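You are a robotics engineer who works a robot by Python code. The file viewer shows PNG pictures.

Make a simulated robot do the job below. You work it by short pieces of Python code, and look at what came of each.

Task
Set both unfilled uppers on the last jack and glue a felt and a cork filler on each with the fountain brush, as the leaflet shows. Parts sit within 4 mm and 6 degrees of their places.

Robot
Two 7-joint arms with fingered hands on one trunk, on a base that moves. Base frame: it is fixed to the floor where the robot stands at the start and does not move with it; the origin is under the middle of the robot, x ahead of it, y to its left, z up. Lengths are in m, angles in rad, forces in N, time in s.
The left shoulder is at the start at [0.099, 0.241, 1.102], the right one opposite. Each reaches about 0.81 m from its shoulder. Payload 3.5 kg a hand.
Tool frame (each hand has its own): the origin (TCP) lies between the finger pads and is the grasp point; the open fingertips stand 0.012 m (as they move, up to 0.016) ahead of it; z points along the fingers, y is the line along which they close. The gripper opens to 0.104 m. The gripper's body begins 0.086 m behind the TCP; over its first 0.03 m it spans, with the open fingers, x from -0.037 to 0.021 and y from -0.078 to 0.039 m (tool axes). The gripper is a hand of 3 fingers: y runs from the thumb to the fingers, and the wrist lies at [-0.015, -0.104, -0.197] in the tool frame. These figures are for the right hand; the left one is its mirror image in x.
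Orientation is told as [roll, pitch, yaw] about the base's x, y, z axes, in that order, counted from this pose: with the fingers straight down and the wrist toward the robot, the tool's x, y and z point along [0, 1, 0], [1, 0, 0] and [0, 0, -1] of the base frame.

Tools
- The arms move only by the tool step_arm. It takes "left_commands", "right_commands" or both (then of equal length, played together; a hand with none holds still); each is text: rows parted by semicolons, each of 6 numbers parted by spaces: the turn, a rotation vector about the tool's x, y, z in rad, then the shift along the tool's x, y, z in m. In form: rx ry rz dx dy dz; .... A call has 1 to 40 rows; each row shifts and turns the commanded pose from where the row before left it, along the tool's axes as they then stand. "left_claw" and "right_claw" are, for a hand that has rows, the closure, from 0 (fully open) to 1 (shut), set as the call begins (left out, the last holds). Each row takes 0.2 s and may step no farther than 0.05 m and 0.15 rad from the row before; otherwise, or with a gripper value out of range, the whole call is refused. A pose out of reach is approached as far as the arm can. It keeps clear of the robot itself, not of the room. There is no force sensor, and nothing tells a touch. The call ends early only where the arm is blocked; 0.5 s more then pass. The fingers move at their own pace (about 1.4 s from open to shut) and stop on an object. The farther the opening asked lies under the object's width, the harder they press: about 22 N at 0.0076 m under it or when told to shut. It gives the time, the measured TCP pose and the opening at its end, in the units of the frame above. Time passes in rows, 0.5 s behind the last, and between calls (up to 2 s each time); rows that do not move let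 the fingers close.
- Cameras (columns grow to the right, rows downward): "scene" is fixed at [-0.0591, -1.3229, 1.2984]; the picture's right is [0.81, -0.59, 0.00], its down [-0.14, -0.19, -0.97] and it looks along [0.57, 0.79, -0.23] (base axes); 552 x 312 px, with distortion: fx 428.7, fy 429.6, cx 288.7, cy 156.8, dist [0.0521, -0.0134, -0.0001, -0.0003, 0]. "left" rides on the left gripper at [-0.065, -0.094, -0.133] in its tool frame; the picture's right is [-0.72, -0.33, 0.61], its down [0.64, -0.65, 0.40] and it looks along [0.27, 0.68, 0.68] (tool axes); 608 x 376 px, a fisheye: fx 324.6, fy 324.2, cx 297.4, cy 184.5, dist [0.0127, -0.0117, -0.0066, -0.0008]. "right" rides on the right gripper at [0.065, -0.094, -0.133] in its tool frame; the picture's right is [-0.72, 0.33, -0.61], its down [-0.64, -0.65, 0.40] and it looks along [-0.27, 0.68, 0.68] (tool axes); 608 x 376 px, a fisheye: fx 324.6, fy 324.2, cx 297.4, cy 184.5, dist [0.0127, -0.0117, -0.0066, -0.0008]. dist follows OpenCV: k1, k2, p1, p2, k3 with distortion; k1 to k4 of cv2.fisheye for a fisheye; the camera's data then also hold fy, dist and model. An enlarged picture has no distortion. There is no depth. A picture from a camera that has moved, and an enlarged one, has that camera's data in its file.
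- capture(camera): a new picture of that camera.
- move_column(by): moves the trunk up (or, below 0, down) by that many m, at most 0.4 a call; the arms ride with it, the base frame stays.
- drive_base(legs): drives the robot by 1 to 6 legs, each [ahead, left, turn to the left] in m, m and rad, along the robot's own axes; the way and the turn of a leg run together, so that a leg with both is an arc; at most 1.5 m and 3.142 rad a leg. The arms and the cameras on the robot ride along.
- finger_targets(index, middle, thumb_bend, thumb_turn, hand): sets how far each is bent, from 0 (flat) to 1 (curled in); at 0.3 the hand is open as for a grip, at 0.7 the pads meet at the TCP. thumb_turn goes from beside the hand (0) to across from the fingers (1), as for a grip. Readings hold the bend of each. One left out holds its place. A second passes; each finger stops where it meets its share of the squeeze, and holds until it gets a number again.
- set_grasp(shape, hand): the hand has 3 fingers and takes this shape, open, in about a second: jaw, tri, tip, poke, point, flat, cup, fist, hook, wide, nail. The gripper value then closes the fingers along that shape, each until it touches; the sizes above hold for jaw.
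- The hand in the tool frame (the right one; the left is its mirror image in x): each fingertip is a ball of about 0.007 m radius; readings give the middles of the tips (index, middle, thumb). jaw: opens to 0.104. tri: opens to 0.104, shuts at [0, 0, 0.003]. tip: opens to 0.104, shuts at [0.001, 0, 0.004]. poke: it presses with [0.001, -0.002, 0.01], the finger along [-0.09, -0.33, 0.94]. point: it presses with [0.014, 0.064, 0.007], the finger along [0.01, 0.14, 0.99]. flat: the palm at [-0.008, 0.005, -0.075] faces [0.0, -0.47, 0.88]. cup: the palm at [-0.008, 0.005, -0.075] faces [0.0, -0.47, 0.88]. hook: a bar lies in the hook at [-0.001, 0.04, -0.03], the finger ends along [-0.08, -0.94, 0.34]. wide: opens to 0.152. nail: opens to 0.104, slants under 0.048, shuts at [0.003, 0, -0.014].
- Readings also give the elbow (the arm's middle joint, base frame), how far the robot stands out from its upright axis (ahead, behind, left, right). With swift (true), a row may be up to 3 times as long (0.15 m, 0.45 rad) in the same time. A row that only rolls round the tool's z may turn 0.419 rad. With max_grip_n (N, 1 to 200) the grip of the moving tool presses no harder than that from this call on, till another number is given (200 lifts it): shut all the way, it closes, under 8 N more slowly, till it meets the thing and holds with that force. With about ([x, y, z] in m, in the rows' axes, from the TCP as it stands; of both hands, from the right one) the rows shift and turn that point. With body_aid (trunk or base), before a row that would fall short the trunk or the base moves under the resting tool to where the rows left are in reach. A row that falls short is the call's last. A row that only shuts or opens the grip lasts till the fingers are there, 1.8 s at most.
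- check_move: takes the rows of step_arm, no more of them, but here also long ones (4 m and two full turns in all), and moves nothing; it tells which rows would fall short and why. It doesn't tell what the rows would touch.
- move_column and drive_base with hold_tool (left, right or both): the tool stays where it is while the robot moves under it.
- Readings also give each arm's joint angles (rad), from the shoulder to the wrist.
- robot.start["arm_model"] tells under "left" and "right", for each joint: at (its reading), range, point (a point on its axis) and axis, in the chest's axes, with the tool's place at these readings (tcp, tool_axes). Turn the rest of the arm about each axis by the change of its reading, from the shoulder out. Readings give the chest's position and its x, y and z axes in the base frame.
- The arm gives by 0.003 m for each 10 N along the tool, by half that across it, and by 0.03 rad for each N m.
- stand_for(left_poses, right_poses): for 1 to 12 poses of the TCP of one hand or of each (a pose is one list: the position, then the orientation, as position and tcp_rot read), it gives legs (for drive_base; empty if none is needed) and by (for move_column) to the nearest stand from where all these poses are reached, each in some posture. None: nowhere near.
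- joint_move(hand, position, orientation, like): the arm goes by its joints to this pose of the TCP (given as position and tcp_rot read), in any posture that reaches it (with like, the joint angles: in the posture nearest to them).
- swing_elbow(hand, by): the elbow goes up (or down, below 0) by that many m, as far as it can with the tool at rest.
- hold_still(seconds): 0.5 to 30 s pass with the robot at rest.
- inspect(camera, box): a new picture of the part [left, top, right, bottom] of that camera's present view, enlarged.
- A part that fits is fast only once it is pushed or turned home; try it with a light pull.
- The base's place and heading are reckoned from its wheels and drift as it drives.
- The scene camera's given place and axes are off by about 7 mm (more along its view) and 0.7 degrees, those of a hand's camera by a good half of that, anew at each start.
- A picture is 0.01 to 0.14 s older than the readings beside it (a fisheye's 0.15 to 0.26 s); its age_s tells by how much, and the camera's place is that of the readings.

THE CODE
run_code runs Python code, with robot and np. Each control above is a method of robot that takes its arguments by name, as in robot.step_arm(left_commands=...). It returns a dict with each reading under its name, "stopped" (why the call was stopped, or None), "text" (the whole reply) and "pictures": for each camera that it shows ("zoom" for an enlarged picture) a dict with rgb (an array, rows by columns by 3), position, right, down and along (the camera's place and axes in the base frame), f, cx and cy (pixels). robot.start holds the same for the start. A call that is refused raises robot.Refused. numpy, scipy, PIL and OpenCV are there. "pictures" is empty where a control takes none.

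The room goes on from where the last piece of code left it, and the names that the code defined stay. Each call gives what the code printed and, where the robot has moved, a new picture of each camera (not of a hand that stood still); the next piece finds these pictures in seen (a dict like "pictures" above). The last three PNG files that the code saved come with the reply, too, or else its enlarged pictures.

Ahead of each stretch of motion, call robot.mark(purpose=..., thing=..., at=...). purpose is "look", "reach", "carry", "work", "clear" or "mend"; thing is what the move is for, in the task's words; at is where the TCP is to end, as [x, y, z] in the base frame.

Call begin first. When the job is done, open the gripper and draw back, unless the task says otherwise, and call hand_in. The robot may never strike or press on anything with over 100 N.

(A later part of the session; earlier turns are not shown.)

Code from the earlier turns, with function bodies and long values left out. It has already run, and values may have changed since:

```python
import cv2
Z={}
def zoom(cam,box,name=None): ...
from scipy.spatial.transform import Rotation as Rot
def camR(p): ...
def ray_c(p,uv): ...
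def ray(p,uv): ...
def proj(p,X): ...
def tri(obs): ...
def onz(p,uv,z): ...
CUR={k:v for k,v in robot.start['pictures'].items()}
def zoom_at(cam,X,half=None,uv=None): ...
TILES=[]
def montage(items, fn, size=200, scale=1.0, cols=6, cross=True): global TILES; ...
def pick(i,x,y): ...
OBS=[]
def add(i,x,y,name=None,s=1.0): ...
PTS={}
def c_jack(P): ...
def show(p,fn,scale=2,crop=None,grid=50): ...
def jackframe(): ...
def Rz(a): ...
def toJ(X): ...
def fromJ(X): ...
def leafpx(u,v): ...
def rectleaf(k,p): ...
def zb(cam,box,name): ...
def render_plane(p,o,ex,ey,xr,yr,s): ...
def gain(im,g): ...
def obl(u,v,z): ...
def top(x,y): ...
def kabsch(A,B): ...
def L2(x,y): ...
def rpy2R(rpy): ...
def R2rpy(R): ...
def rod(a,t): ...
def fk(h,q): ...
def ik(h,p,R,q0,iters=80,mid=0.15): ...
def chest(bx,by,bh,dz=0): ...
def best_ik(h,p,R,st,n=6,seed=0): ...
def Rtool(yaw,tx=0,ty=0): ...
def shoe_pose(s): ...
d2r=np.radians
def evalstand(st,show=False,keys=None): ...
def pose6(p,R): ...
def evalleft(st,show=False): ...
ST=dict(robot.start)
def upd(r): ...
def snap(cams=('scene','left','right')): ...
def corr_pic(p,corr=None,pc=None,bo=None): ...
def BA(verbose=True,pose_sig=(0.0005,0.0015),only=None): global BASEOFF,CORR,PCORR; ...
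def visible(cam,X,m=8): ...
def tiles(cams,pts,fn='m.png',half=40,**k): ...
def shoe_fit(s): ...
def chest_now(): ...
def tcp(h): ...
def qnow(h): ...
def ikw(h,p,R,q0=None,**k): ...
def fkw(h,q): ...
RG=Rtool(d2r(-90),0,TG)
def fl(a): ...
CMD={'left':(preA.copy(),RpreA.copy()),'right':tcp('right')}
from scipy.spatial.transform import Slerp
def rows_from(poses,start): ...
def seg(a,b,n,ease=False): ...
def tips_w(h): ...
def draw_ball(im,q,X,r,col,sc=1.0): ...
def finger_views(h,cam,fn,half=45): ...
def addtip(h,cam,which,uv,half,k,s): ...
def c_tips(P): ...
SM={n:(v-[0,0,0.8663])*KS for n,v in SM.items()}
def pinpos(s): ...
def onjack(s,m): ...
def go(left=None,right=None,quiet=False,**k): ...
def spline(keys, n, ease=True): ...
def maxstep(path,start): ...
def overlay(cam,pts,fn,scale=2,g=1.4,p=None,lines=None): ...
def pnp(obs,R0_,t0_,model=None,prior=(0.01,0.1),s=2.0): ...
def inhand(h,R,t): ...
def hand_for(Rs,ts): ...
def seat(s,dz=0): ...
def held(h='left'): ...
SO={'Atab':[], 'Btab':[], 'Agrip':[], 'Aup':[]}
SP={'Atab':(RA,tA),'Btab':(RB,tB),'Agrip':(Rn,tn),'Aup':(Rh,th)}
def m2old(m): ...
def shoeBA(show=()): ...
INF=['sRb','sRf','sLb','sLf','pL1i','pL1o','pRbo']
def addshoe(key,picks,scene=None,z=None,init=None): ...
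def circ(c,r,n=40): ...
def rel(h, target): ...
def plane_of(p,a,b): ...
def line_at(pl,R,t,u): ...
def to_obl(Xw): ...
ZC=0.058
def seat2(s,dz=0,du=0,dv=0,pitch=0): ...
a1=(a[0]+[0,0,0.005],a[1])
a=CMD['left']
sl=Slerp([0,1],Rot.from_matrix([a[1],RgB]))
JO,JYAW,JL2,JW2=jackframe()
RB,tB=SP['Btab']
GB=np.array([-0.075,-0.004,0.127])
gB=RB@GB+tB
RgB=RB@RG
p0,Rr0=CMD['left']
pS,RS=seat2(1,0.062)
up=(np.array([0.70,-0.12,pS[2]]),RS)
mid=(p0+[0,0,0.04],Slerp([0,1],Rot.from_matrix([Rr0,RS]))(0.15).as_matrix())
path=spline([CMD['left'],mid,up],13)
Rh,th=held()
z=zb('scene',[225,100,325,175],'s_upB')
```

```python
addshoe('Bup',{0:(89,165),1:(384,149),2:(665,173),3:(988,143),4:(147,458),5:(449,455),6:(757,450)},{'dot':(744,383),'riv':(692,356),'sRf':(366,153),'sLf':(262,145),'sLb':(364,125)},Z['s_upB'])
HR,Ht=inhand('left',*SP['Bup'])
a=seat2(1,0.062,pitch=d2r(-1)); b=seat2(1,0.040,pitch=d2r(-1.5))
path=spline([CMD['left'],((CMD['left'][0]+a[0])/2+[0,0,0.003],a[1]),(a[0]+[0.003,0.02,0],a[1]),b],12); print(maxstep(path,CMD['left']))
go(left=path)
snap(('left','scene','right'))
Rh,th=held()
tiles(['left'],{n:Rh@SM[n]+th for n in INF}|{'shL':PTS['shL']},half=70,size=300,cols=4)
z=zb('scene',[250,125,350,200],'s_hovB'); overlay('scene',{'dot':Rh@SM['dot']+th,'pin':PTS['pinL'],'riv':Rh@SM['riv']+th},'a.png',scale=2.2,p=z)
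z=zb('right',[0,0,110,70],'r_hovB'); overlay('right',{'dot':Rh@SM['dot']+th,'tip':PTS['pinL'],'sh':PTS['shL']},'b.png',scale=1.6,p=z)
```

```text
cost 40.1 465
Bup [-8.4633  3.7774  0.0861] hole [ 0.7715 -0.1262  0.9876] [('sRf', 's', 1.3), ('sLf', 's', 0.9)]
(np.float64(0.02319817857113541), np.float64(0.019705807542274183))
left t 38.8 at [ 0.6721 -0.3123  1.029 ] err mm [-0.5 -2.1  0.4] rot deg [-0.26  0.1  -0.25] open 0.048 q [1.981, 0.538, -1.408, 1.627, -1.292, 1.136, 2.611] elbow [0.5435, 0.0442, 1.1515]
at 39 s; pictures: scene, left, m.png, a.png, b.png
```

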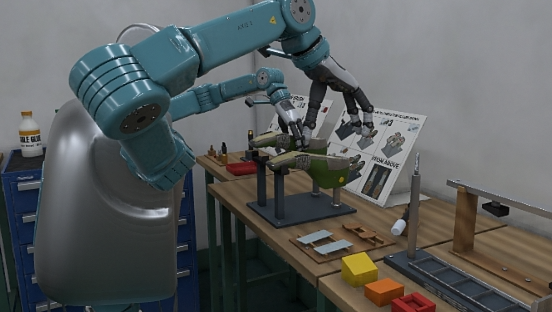

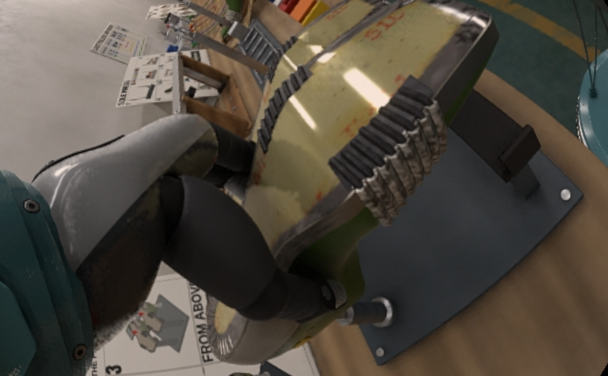

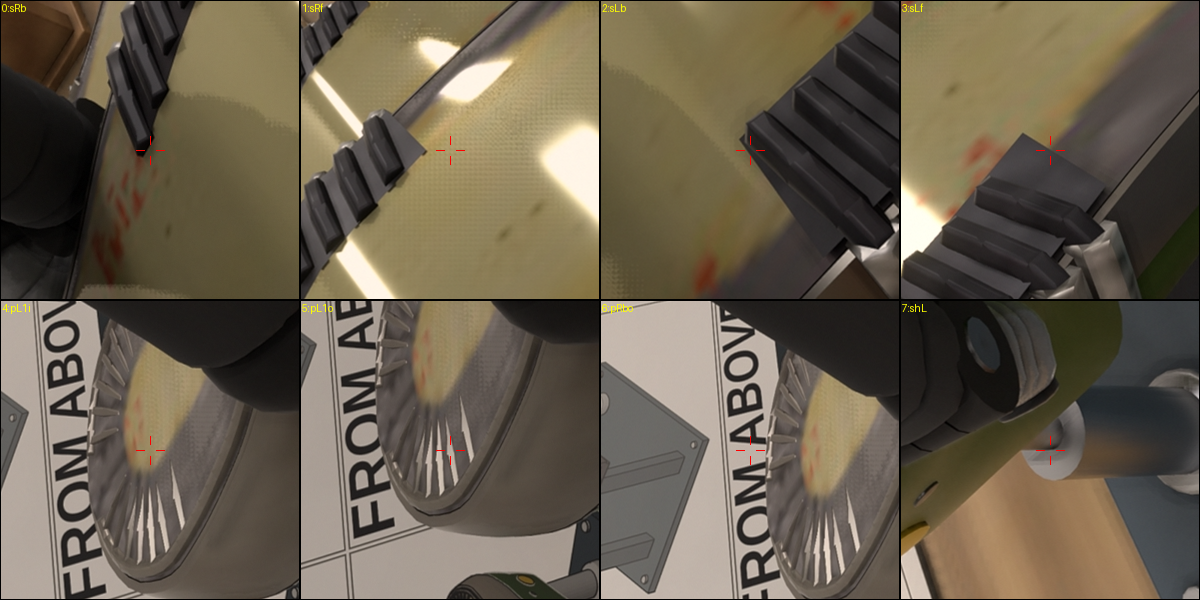

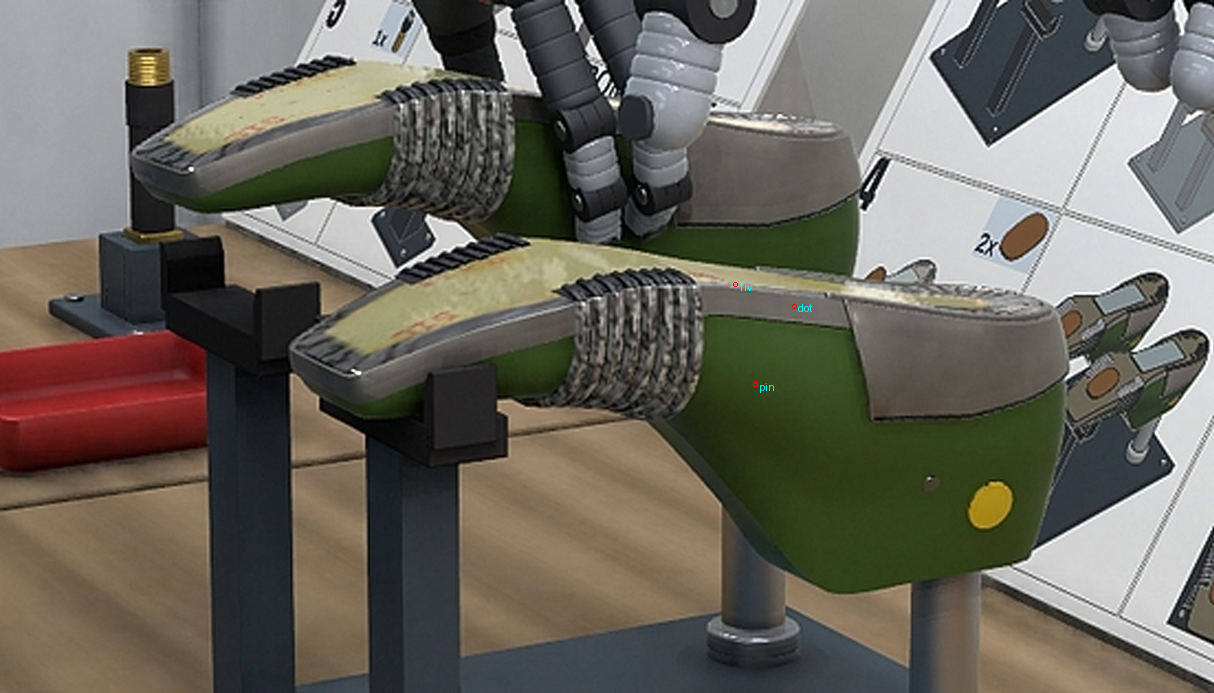

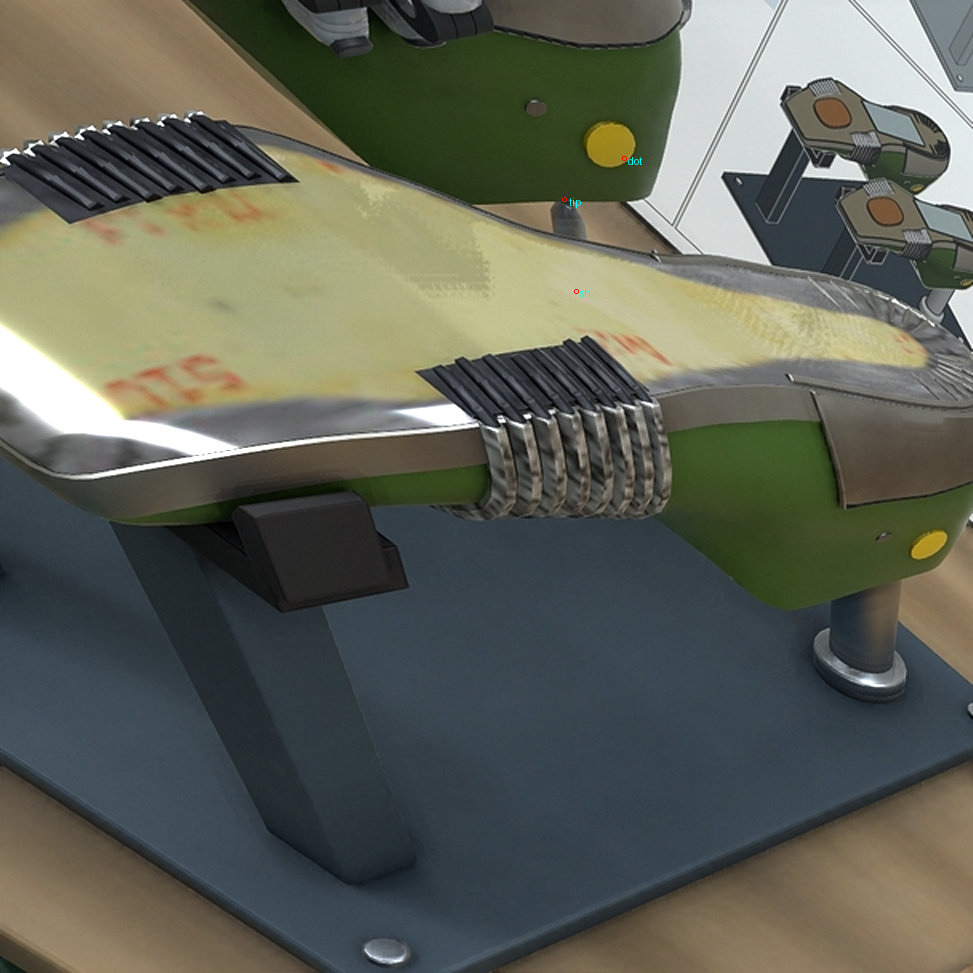

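```python
add(7,1053,440,s=2)
picksB={0:(142,157),1:(427,153),2:(739,139),3:(1022,133),4:(170,461),5:(474,458),6:(768,453)}
SO['Bhov']=[(TILES[i][0],)+pick(i,*xy)[1:]+(3.0,) for i,xy in picksB.items()]
for n,xy in {'cc':(679,226),'sRf':(381,98),'sLf':(268,89),'sLb':(354,62)}.items(): SO['Bhov'].append((n,Z['s_hovB'],np.array(xy)/2.2,2.0))
for n,xy in {'dot':(610,145),'riv':(536,107)}.items(): SO['Bhov'].append((n,Z['r_hovB'],np.array(xy)/1.6,1.0))
SP['Bhov']=held()
OBS.append(('scr_nearR',Z['r_hovB'],np.array([386,949])/1.6,1))
SO['Afin']=[(n,Z['r_hovB'],np.array(xy)/1.6,1.0) for n,xy in {'dot':(929,545),'riv':(883,537),'cc':(843,508),'sRf':(415,371),'sLf':(72,223),'sLb':(299,181),'wR':(790,378)}.items()]+[(n,Z['s_hovB'],np.array(xy)/2.2,1.0) for n,xy in {'dot':(991,505),'riv':(932,483),'cc':(873,421),'sRf':(552,292),'sLf':(408,283),'sLb':(530,241)}.items()]
SP['Afin']=SP['Aseat']
tiles(['left','right'],{n:PTS[n] for n in ['scr_farL','scr_nearL','post','rk_scrFar']}|{'pinL':PTS['pinL']+[0,0,0]},half=50)
z=zb('right',[45,0,85,25],'r_pinL'); overlay('right',{'tip':PTS['pinL']},'a.png',scale=1.3,p=z)
```

```text
at 39 s; pictures: m.png, a.png
```

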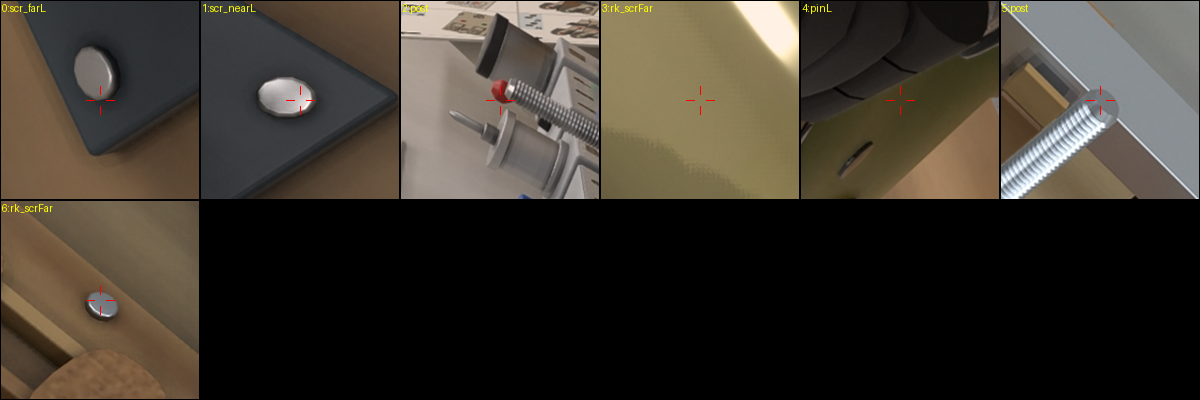

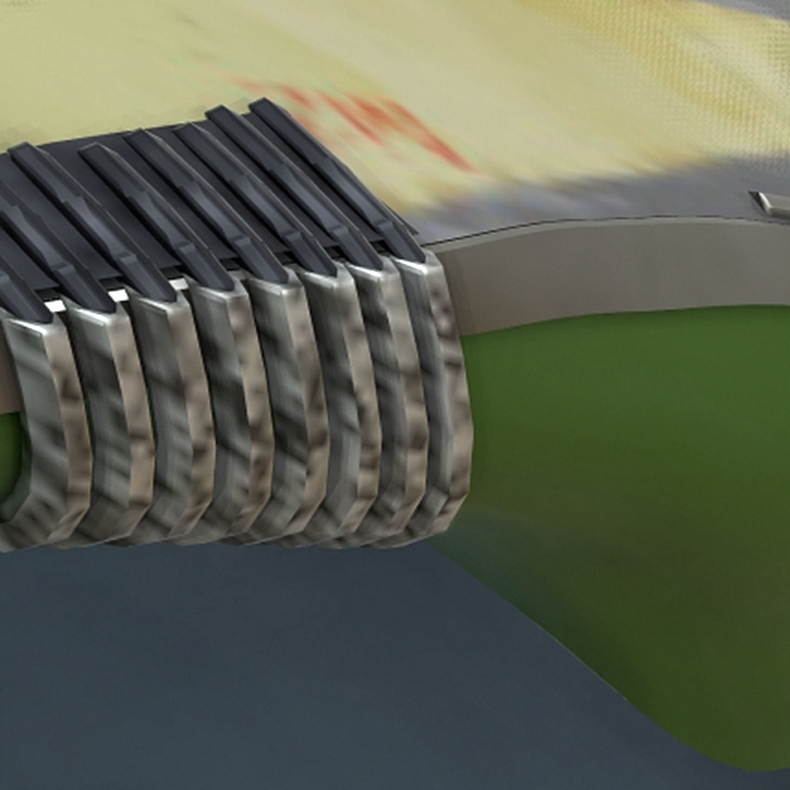

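```python
old=CUR['left']; print(ST['time'],old['age_s'],old['position'],TILES[0][1]['age_s'],TILES[0][1]['position'])
r=robot.capture(camera='left'); new=r['pictures']['left']; print(r['text'],new['age_s'],new['position'],np.abs(new['rgb'].astype(int)-old['rgb']).mean())
g0=cv2.cvtColor(old['rgb'],cv2.COLOR_RGB2GRAY); g1=cv2.cvtColor(new['rgb'],cv2.COLOR_RGB2GRAY)
print(cv2.phaseCorrelate(np.float32(g0[290:370,340:440]),np.float32(g1[290:370,340:440])))
print([ (np.round(a[0],4)) for a in path[-4:]])
```

```text
38.8 0.251 [ 0.5917 -0.2057  1.1422] 0.251 [ 0.5917 -0.2057  1.1422]
taken 0.251 [ 0.5917 -0.2057  1.1422] 1.1718735418999626
((0.045239991340771724, 0.03601619005323187), 0.9723611330986023)
[array([ 0.6773, -0.2827,  1.0526]), array([ 0.6752, -0.2959,  1.0485]), array([ 0.6736, -0.3048,  1.0376]), array([ 0.6726, -0.3102,  1.0286])]
at 39 s; pictures: none, as the robot has not moved
```

```python
stale=old['pid']
OBS[:]=[o for o in OBS if not (o[1]['cam']=='left' and o[1]['pid']==stale)]
r=upd(robot.hold_still(seconds=0.5)); print(ST['time'],tcp('left')[0],ST['left_opening'])
snap(('left','scene','right'))
Rh,th=held()
tiles(['left'],{n:Rh@SM[n]+th for n in INF}|{n:PTS[n] for n in ['shL','scr_farL','scr_nearL','post']},half=70,size=300,cols=4)
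z=zb('scene',[250,125,350,200],'s_hovB'); overlay('scene',{'cc':Rh@SM['cc']+th},'a.png',scale=2.2,p=z)
z=zb('right',[0,0,110,70],'r_hovB2'); show(gain(z['rgb'],1.4),'b.png',scale=4,crop=(270,20,450,170))
```

```text
39.3 [ 0.6722 -0.3119  1.0293] 0.048
at 39 s; pictures: scene, m.png, a.png, b.png
```

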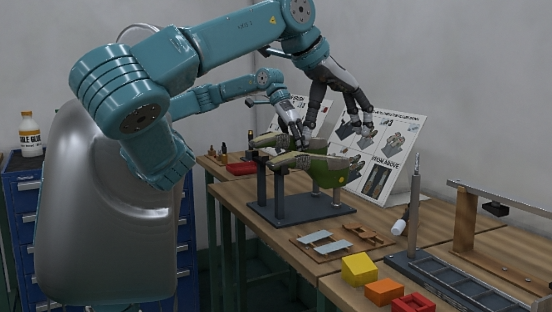

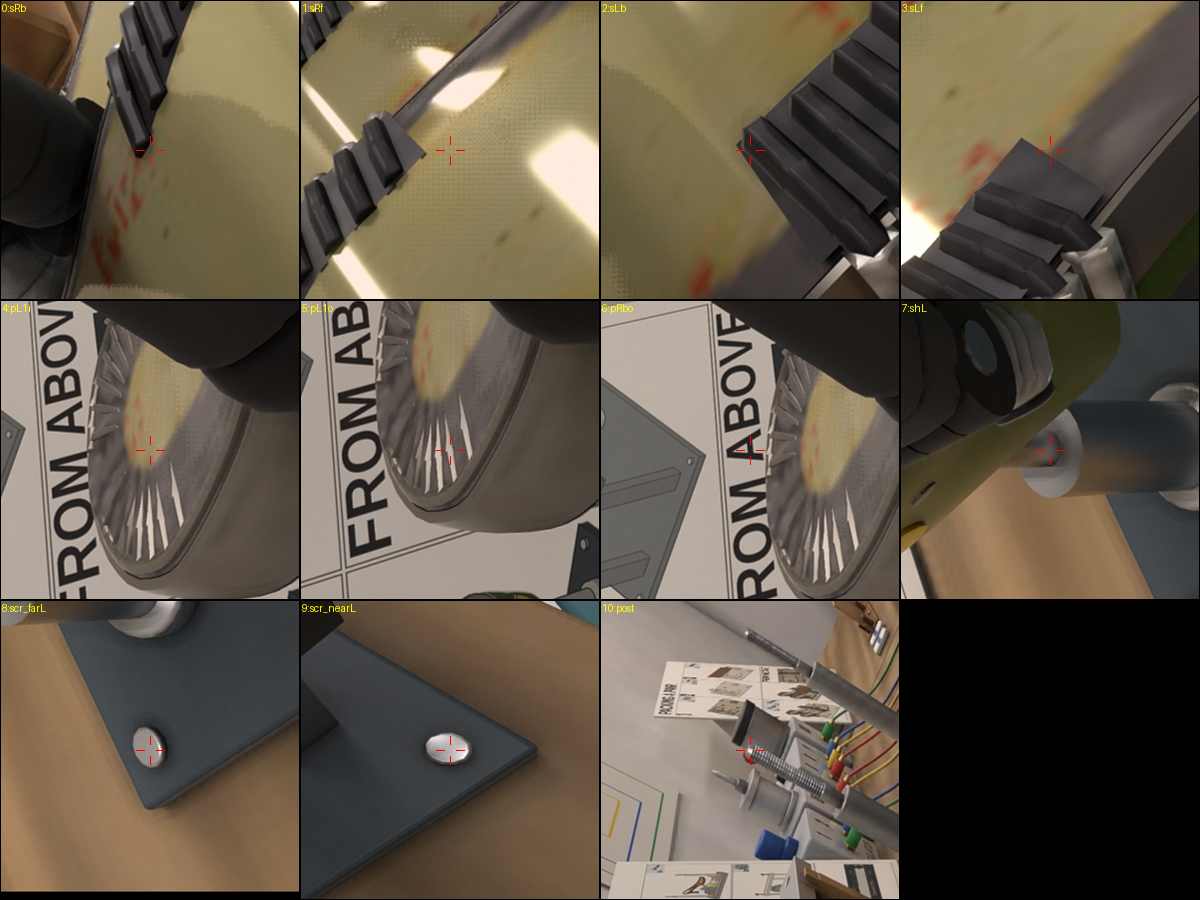

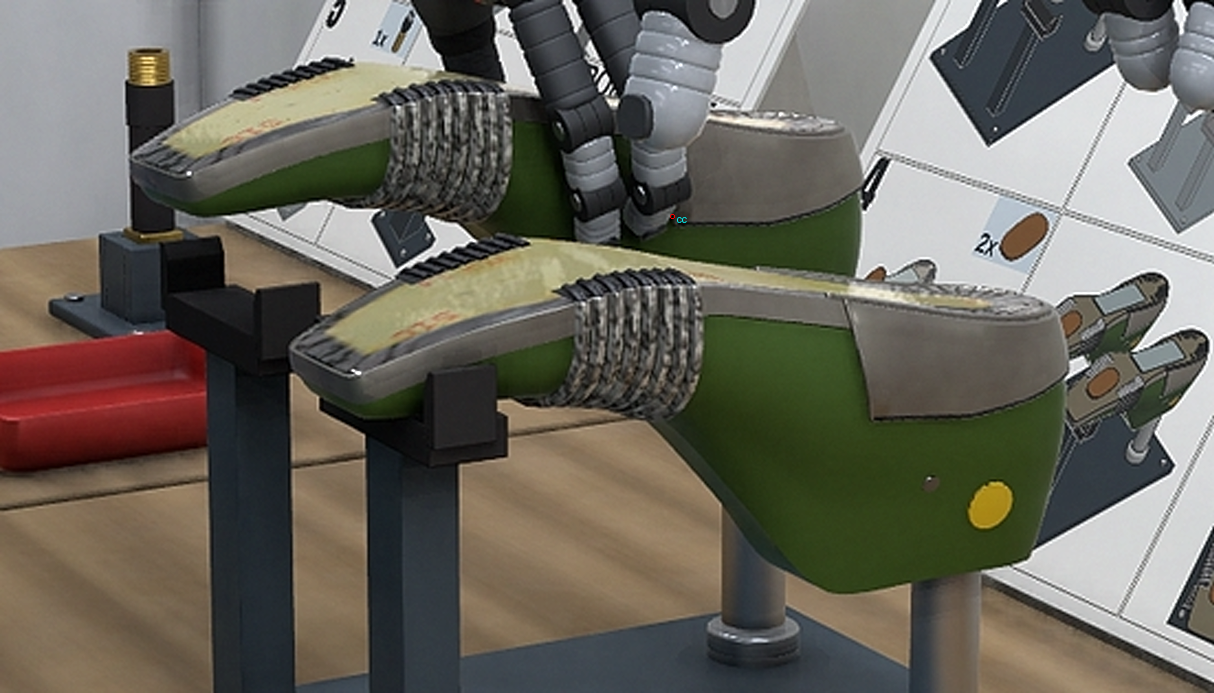

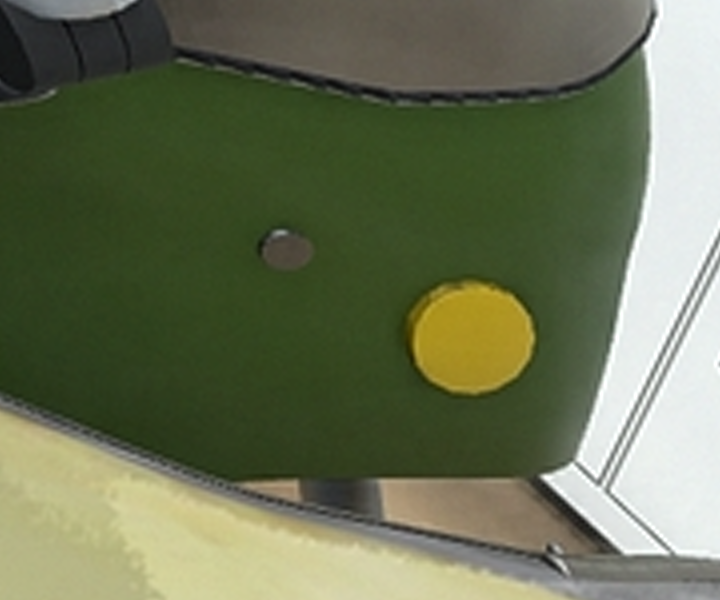

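```python
print(sorted({(o[1]['cam'],o[1]['pid']) for o in OBS}), Z['l_pin']['pid'], SO['Btab'][-1][1]['pid'])
bad={Z['l_pin']['pid'],SO['Btab'][-1][1]['pid']}
OBS[:]=[o for o in OBS if not (o[1]['cam']=='left' and o[1]['pid'] in bad)]
SO['Btab']=[o for o in SO['Btab'] if o[1]['pid'] not in bad]
for k in ['Aup','Ahov','Bup']: SO.pop(k)
for i,xy in {7:(1051,451),8:(148,747),9:(447,748),10:(751,751)}.items(): add(i,*xy,s=1.5)
SO['Bhov']=[(TILES[i][0],)+pick(i,*xy)[1:]+(3.0,) for i,xy in {0:(141,158),1:(426,155),2:(737,144),3:(1021,138),4:(170,459),5:(473,456),6:(768,452)}.items()]
for n,xy in {'sRf':(377,101),'sLf':(243,100),'sLb':(352,63)}.items(): 
    if n!='sLf': SO['Bhov'].append((n,Z['s_hovB'],np.array(xy)/2.2,2.0))
for n,xy in {'dot':(473,340),'riv':(288,251)}.items(): SO['Bhov'].append((n,Z['r_hovB2'],np.array(xy)/4+[270,20],1.0))
Z['r_hovB2']['pid']=Z['r_hovB']['pid']
BA(only=['pinL','pinR','shL','shR']); JO,JYAW,JL2,JW2=jackframe(); print(np.degrees(JYAW),JO)
shoeBA()
for k,s in (('Afin','shR'),('Bhov','shL')):
    R_,t_=SP[k]; print(k,Rz(JYAW).T@(R_@[0,0,ZC]+t_-PTS[s]))
```

```text
[('left', 0), ('left', 1), ('left', 2), ('left', 4), ('left', 6), ('left', 9), ('right', 0), ('right', 1), ('right', 3), ('right', 6), ('right', 11), ('scene', 0), ('scene', 2), ('scene', 6)] 6 9
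scene [-0.0045  0.0055 -0.0079  0.0016 -0.0115  0.0025] sd [0.0024 0.0013 0.0024 0.0013 0.002  0.0017]
left [ 0.0005  0.0003 -0.0088  0.0007  0.0029  0.0054] sd [0.0006 0.0007 0.001  0.0016 0.0013 0.0014]
right [-0.0013 -0.0003  0.004  -0.002  -0.0085  0.002 ] sd [0.0009 0.0007 0.001  0.002  0.0018 0.0016]
base [-0.0016  0.002  -0.0037]
pinL [ 0.7501 -0.3154  0.9556] sd [0.0005 0.0007 0.0007]
pinR [ 0.7344 -0.4304  0.9557] sd [0.0005 0.0006 0.0007]
shL [ 0.7501 -0.3153  0.9245] sd [0.0005 0.0007 0.0008]
shR [ 0.7344 -0.4304  0.9246] sd [0.0005 0.0006 0.0008]
rms 0.6153890616324423 []
-7.598700354646135 [ 0.653  -0.361   0.8621]
cost 31.1 408
Atab [ -7.7764 -26.1428   0.2154] hole [ 0.8055 -0.159   0.8747] [('pRbo', 'l', 1.0), ('sLf', 's', 1.8)]
Btab [ -7.96   -26.4125   0.2373] hole [ 0.8199 -0.0547  0.8752] [('cc', 'r', 1.2), ('sLf', 's', 1.0)]
Agrip [ -8.1873 -25.5638   0.2758] hole [ 0.8047 -0.1579  0.8739] []
Aseat [-7.256  -0.1044 -0.5418] hole [ 0.7339 -0.4316  0.9282] [('sRf', 's', 2.1), ('sLb', 's', 1.0)]
Bhov [-6.4959 -0.0111 -1.1622] hole [ 0.7482 -0.3177  0.965 ] [('pRbo', 'l', 1.2), ('sRf', 's', 2.3), ('sLb', 's', 1.7)]
Afin [-7.1479 -0.1182  0.0993] hole [ 0.7332 -0.4324  0.9289] [('sLf', 's', 1.0)]
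Afin [-0.001  -0.0021  0.0007]
Bhov [-0.0016 -0.0027  0.0369]
at 39 s; pictures: none, as the robot has not moved
```

```python
HR,Ht=inhand('left',*SP['Bhov'])
a=rel('left',seat2(1,0.036,-0.0002,-0.0008)); b=rel('left',seat2(1,0.019,-0.0002,-0.0008))
path=seg(CMD['left'],a,2)+seg(a,b,6,'out')
go(left=path)
snap(('left','scene','right'))
Rh,th=held()
tiles(['left'],{n:Rh@SM[n]+th for n in INF}|{n:PTS[n] for n in ['shL']},half=70,size=300,cols=4)
z=zb('scene',[250,125,350,200],'s_hovB'); overlay('scene',{'cc':Rh@SM['cc']+th,'sRf':Rh@SM['sRf']+th},'a.png',scale=2.2,p=z)
```

```text
left t 41.2 at [ 0.6745 -0.3089  1.0092] err mm [ 0.3 -0.5 -1.5] rot deg [0.08 0.14 0.06] open 0.0483 q [1.955, 0.538, -1.426, 1.628, -1.309, 1.133, 2.588] elbow [0.5436, 0.0421, 1.1424]
at 41 s; pictures: scene, left, m.png, a.png
```

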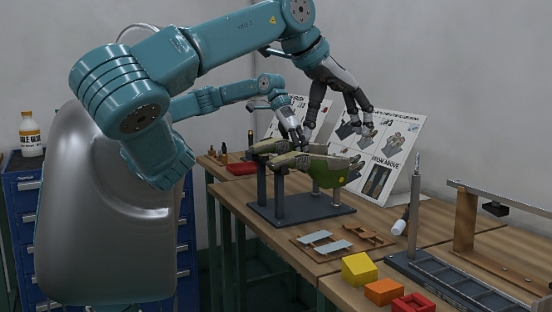

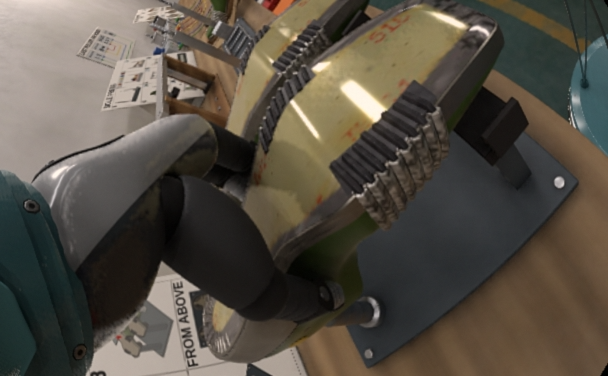

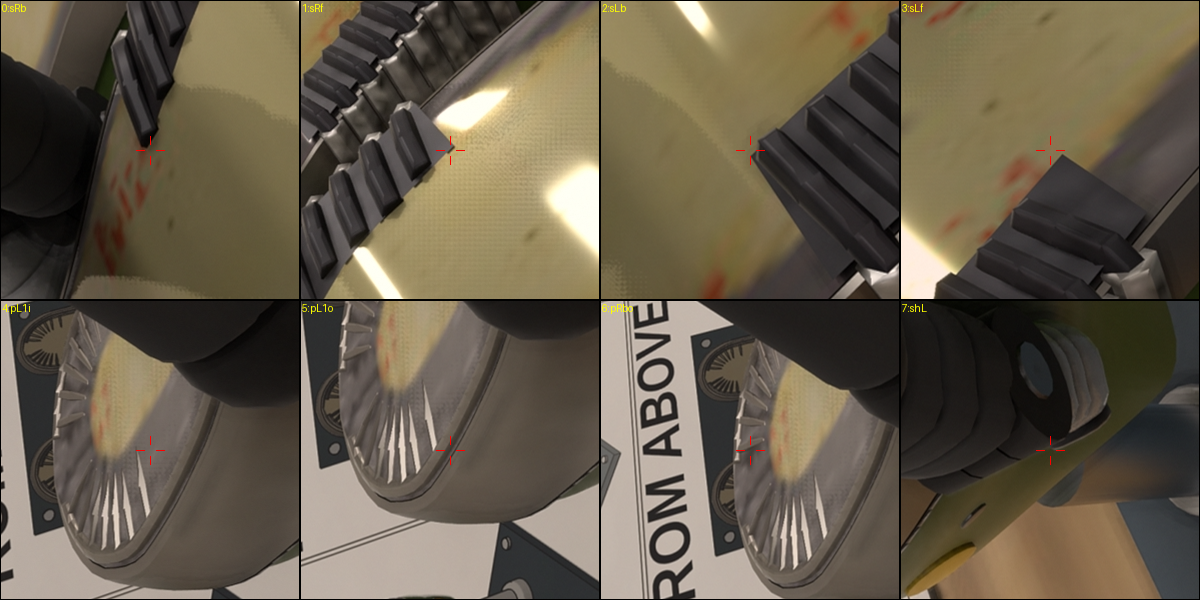

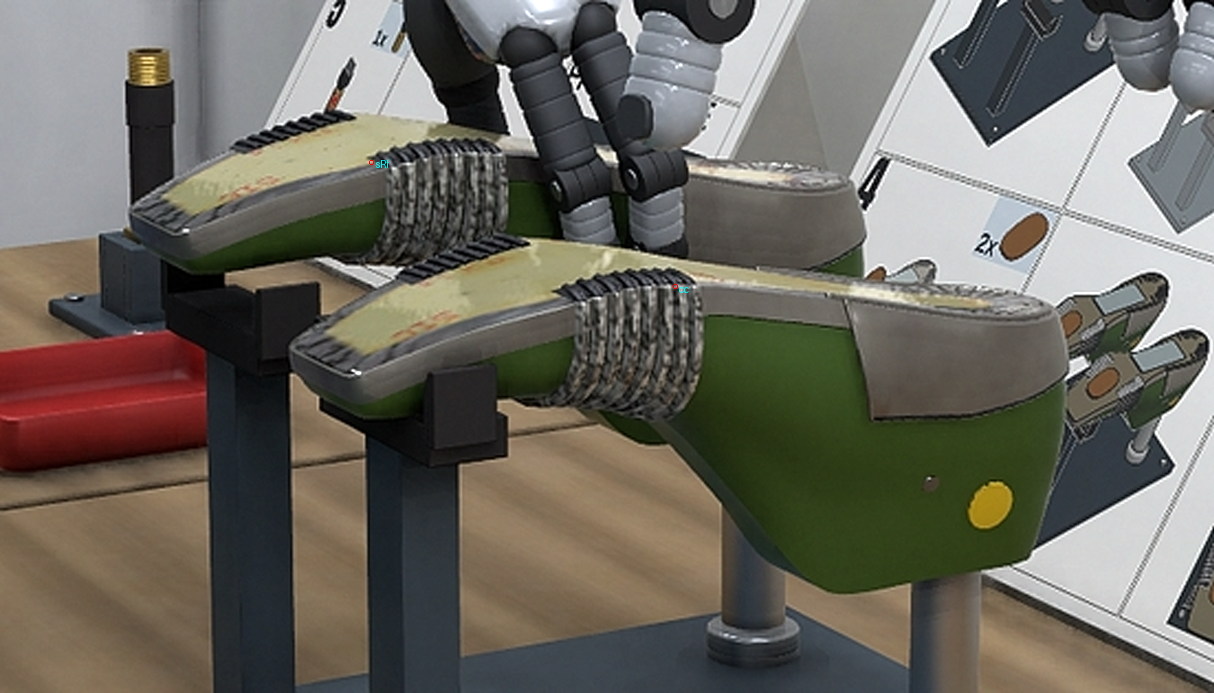

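```python
a=CMD['left']; path=seg(a,(a[0]+[0,0,-0.020],a[1]),6,'out')
go(left=path)
snap(('left','scene','right'))
def seated(s): return Rz(JYAW),PTS['shL' if s>0 else 'shR']-[0,0,ZC]
Rh,th=seated(1)
tiles(['left'],{n:Rh@SM[n]+th for n in INF},half=70,size=300,cols=4)
z=zb('scene',[250,125,350,200],'s_seatB'); overlay('scene',{'sLb':Rh@SM['sLb']+th,'sRf':Rh@SM['sRf']+th},'a.png',scale=2.2,p=z)
```

```text
left t 42.6 at [ 0.6744 -0.3092  0.9918] err mm [ 0.2 -0.8  1.1] rot deg [0.08 0.14 0.06] open 0.0483 q [1.923, 0.546, -1.443, 1.653, -1.339, 1.1, 2.592] elbow [0.5468, 0.047, 1.1353]
at 43 s; pictures: scene, left, m.png, a.png
```

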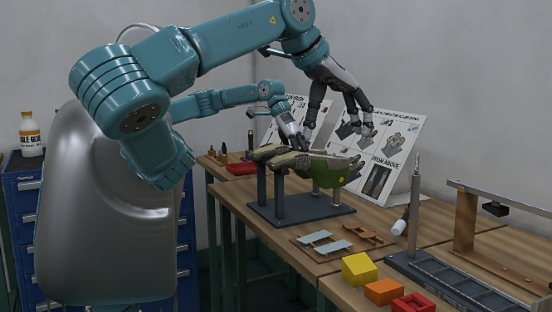

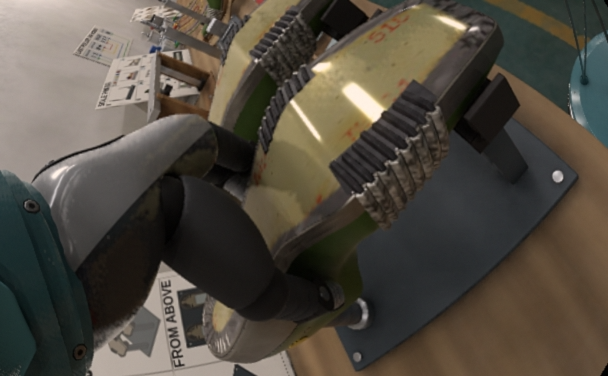

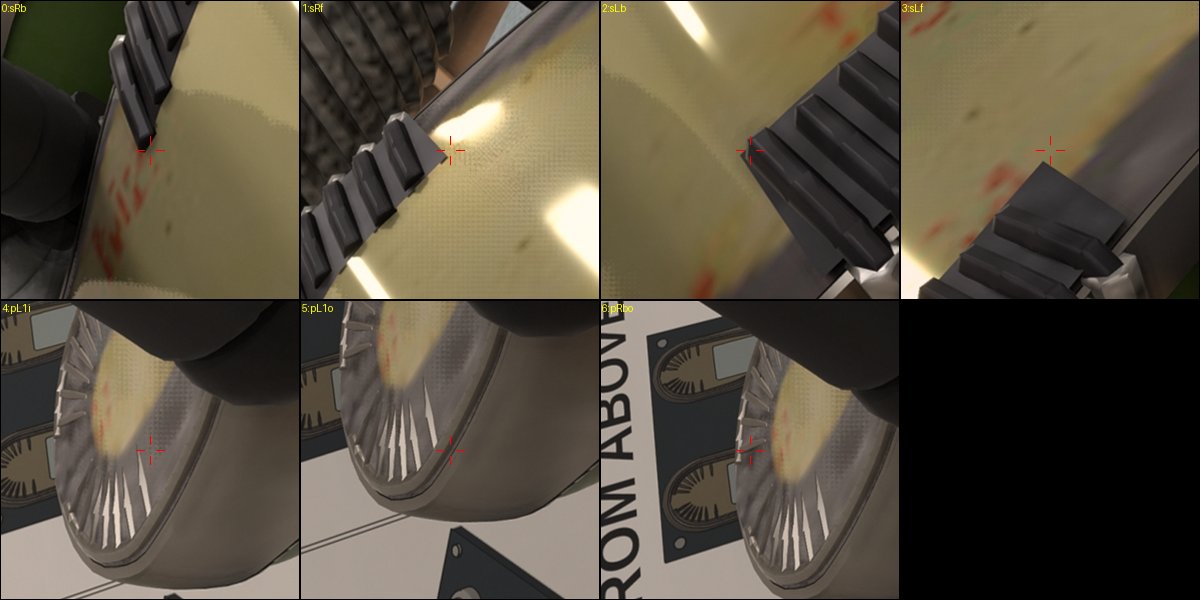

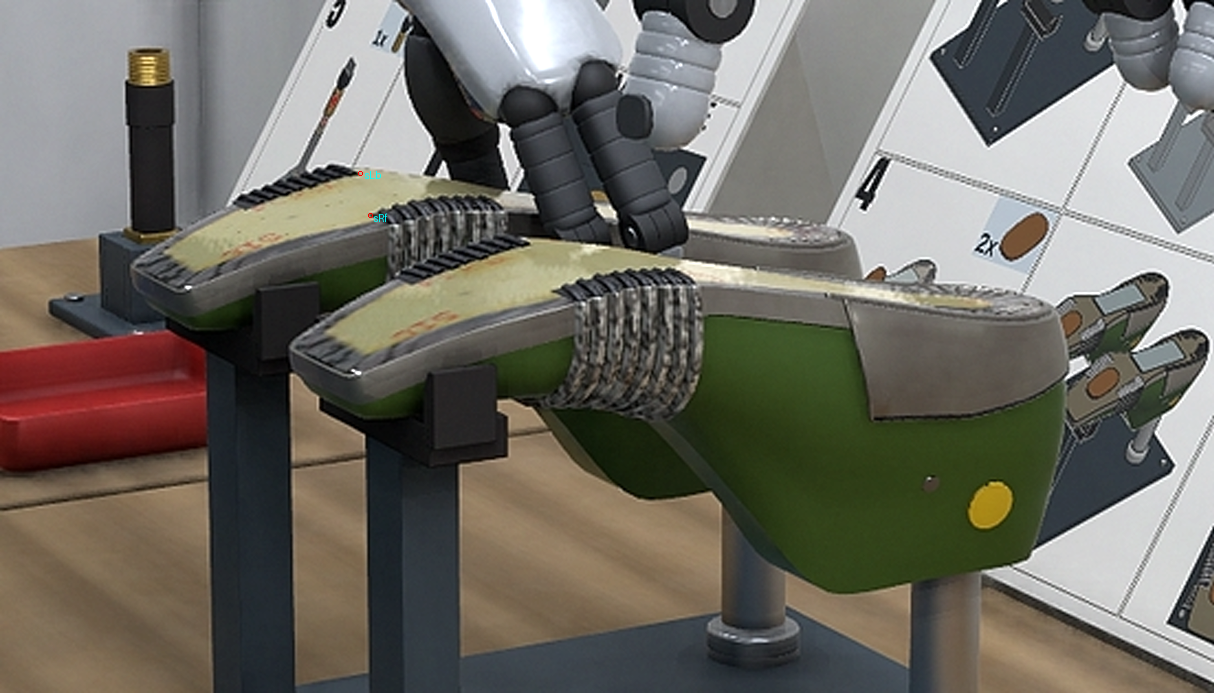

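```python
z=zb('right',[155,40,255,150],'r_br'); show(gain(z['rgb'],1.3),'a.png',scale=1.7)
z=zb('right',[45,130,160,240],'r_felt'); show(z,'b.png',scale=1.7)
z=zb('right',[105,92,185,165],'r_cork'); show(z,'c.png',scale=1.7)
```

```text
at 43 s; pictures: a.png, b.png, c.png
```

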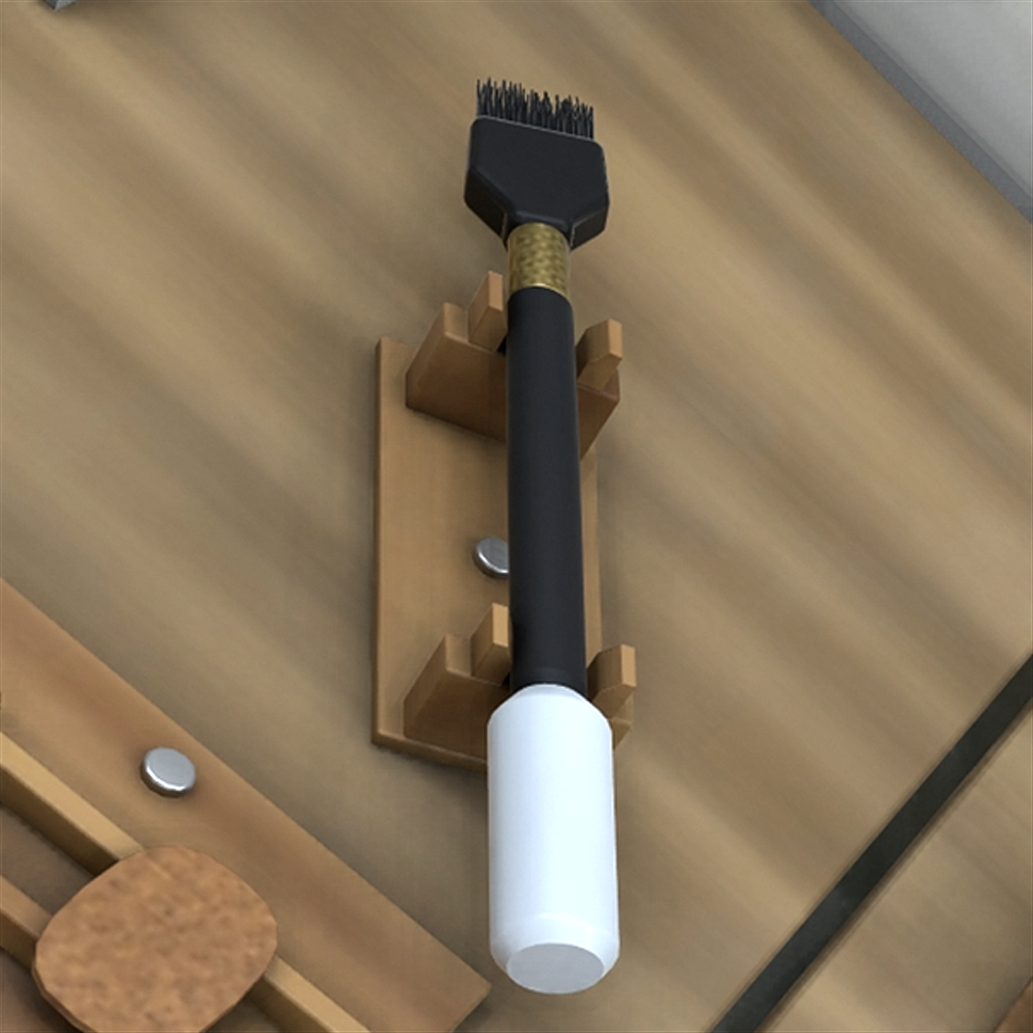

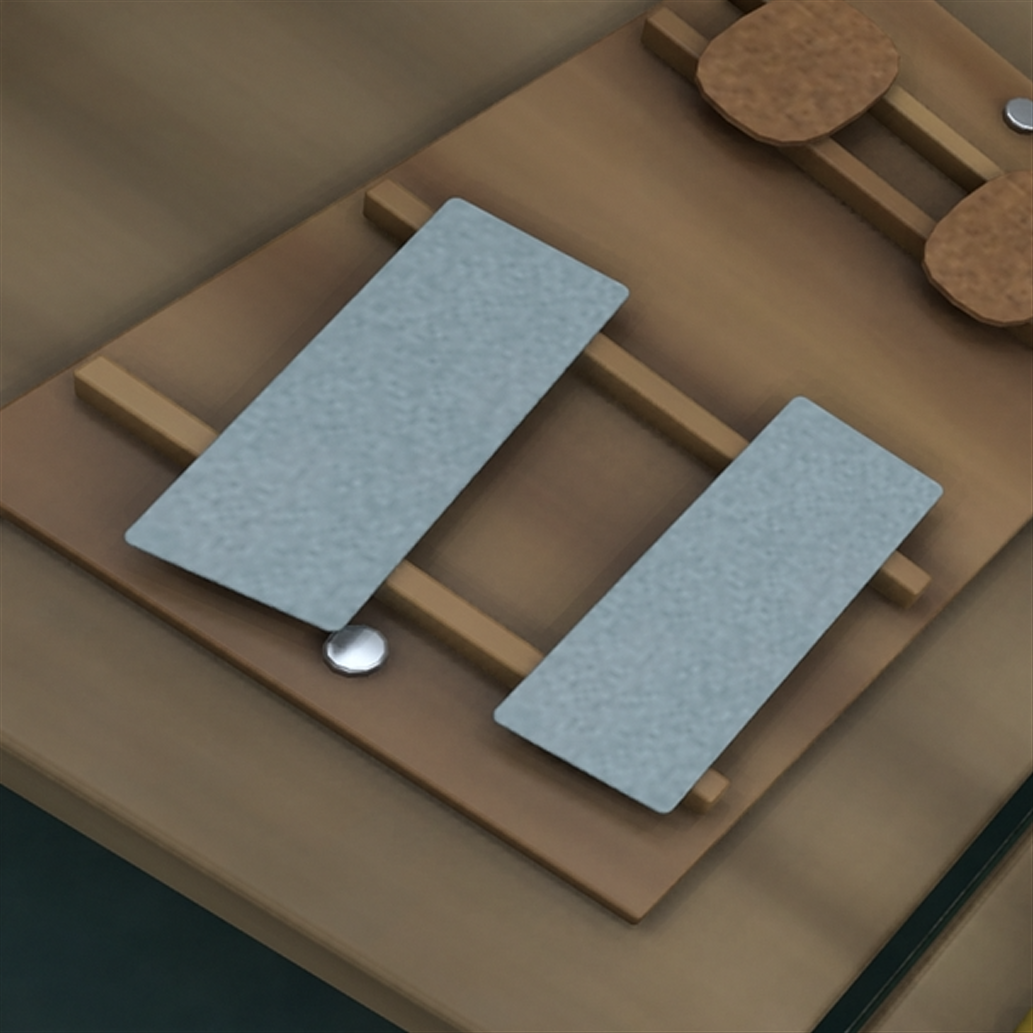

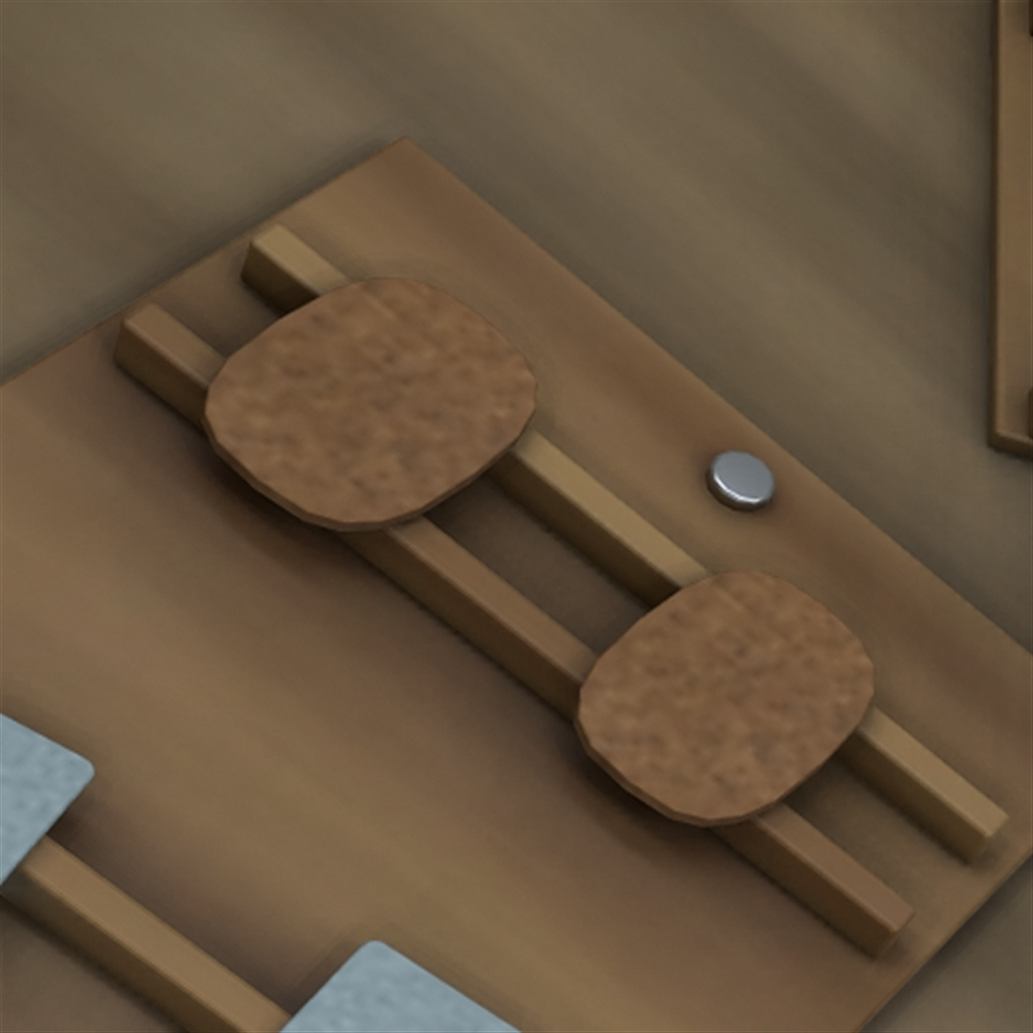

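```python
z=zb('scene',[292,222,360,260],'s_felt'); show(gain(z['rgb'],1.3),'a.png',scale=2.2)
z=zb('scene',[338,216,392,246],'s_cork'); show(gain(z['rgb'],1.3),'b.png',scale=2.2)
z=zb('right',[185,38,225,78],'r_head'); show(gain(z['rgb'],1.8),'c.png',scale=1.3)
```

```text
at 43 s; pictures: a.png, b.png, c.png
```

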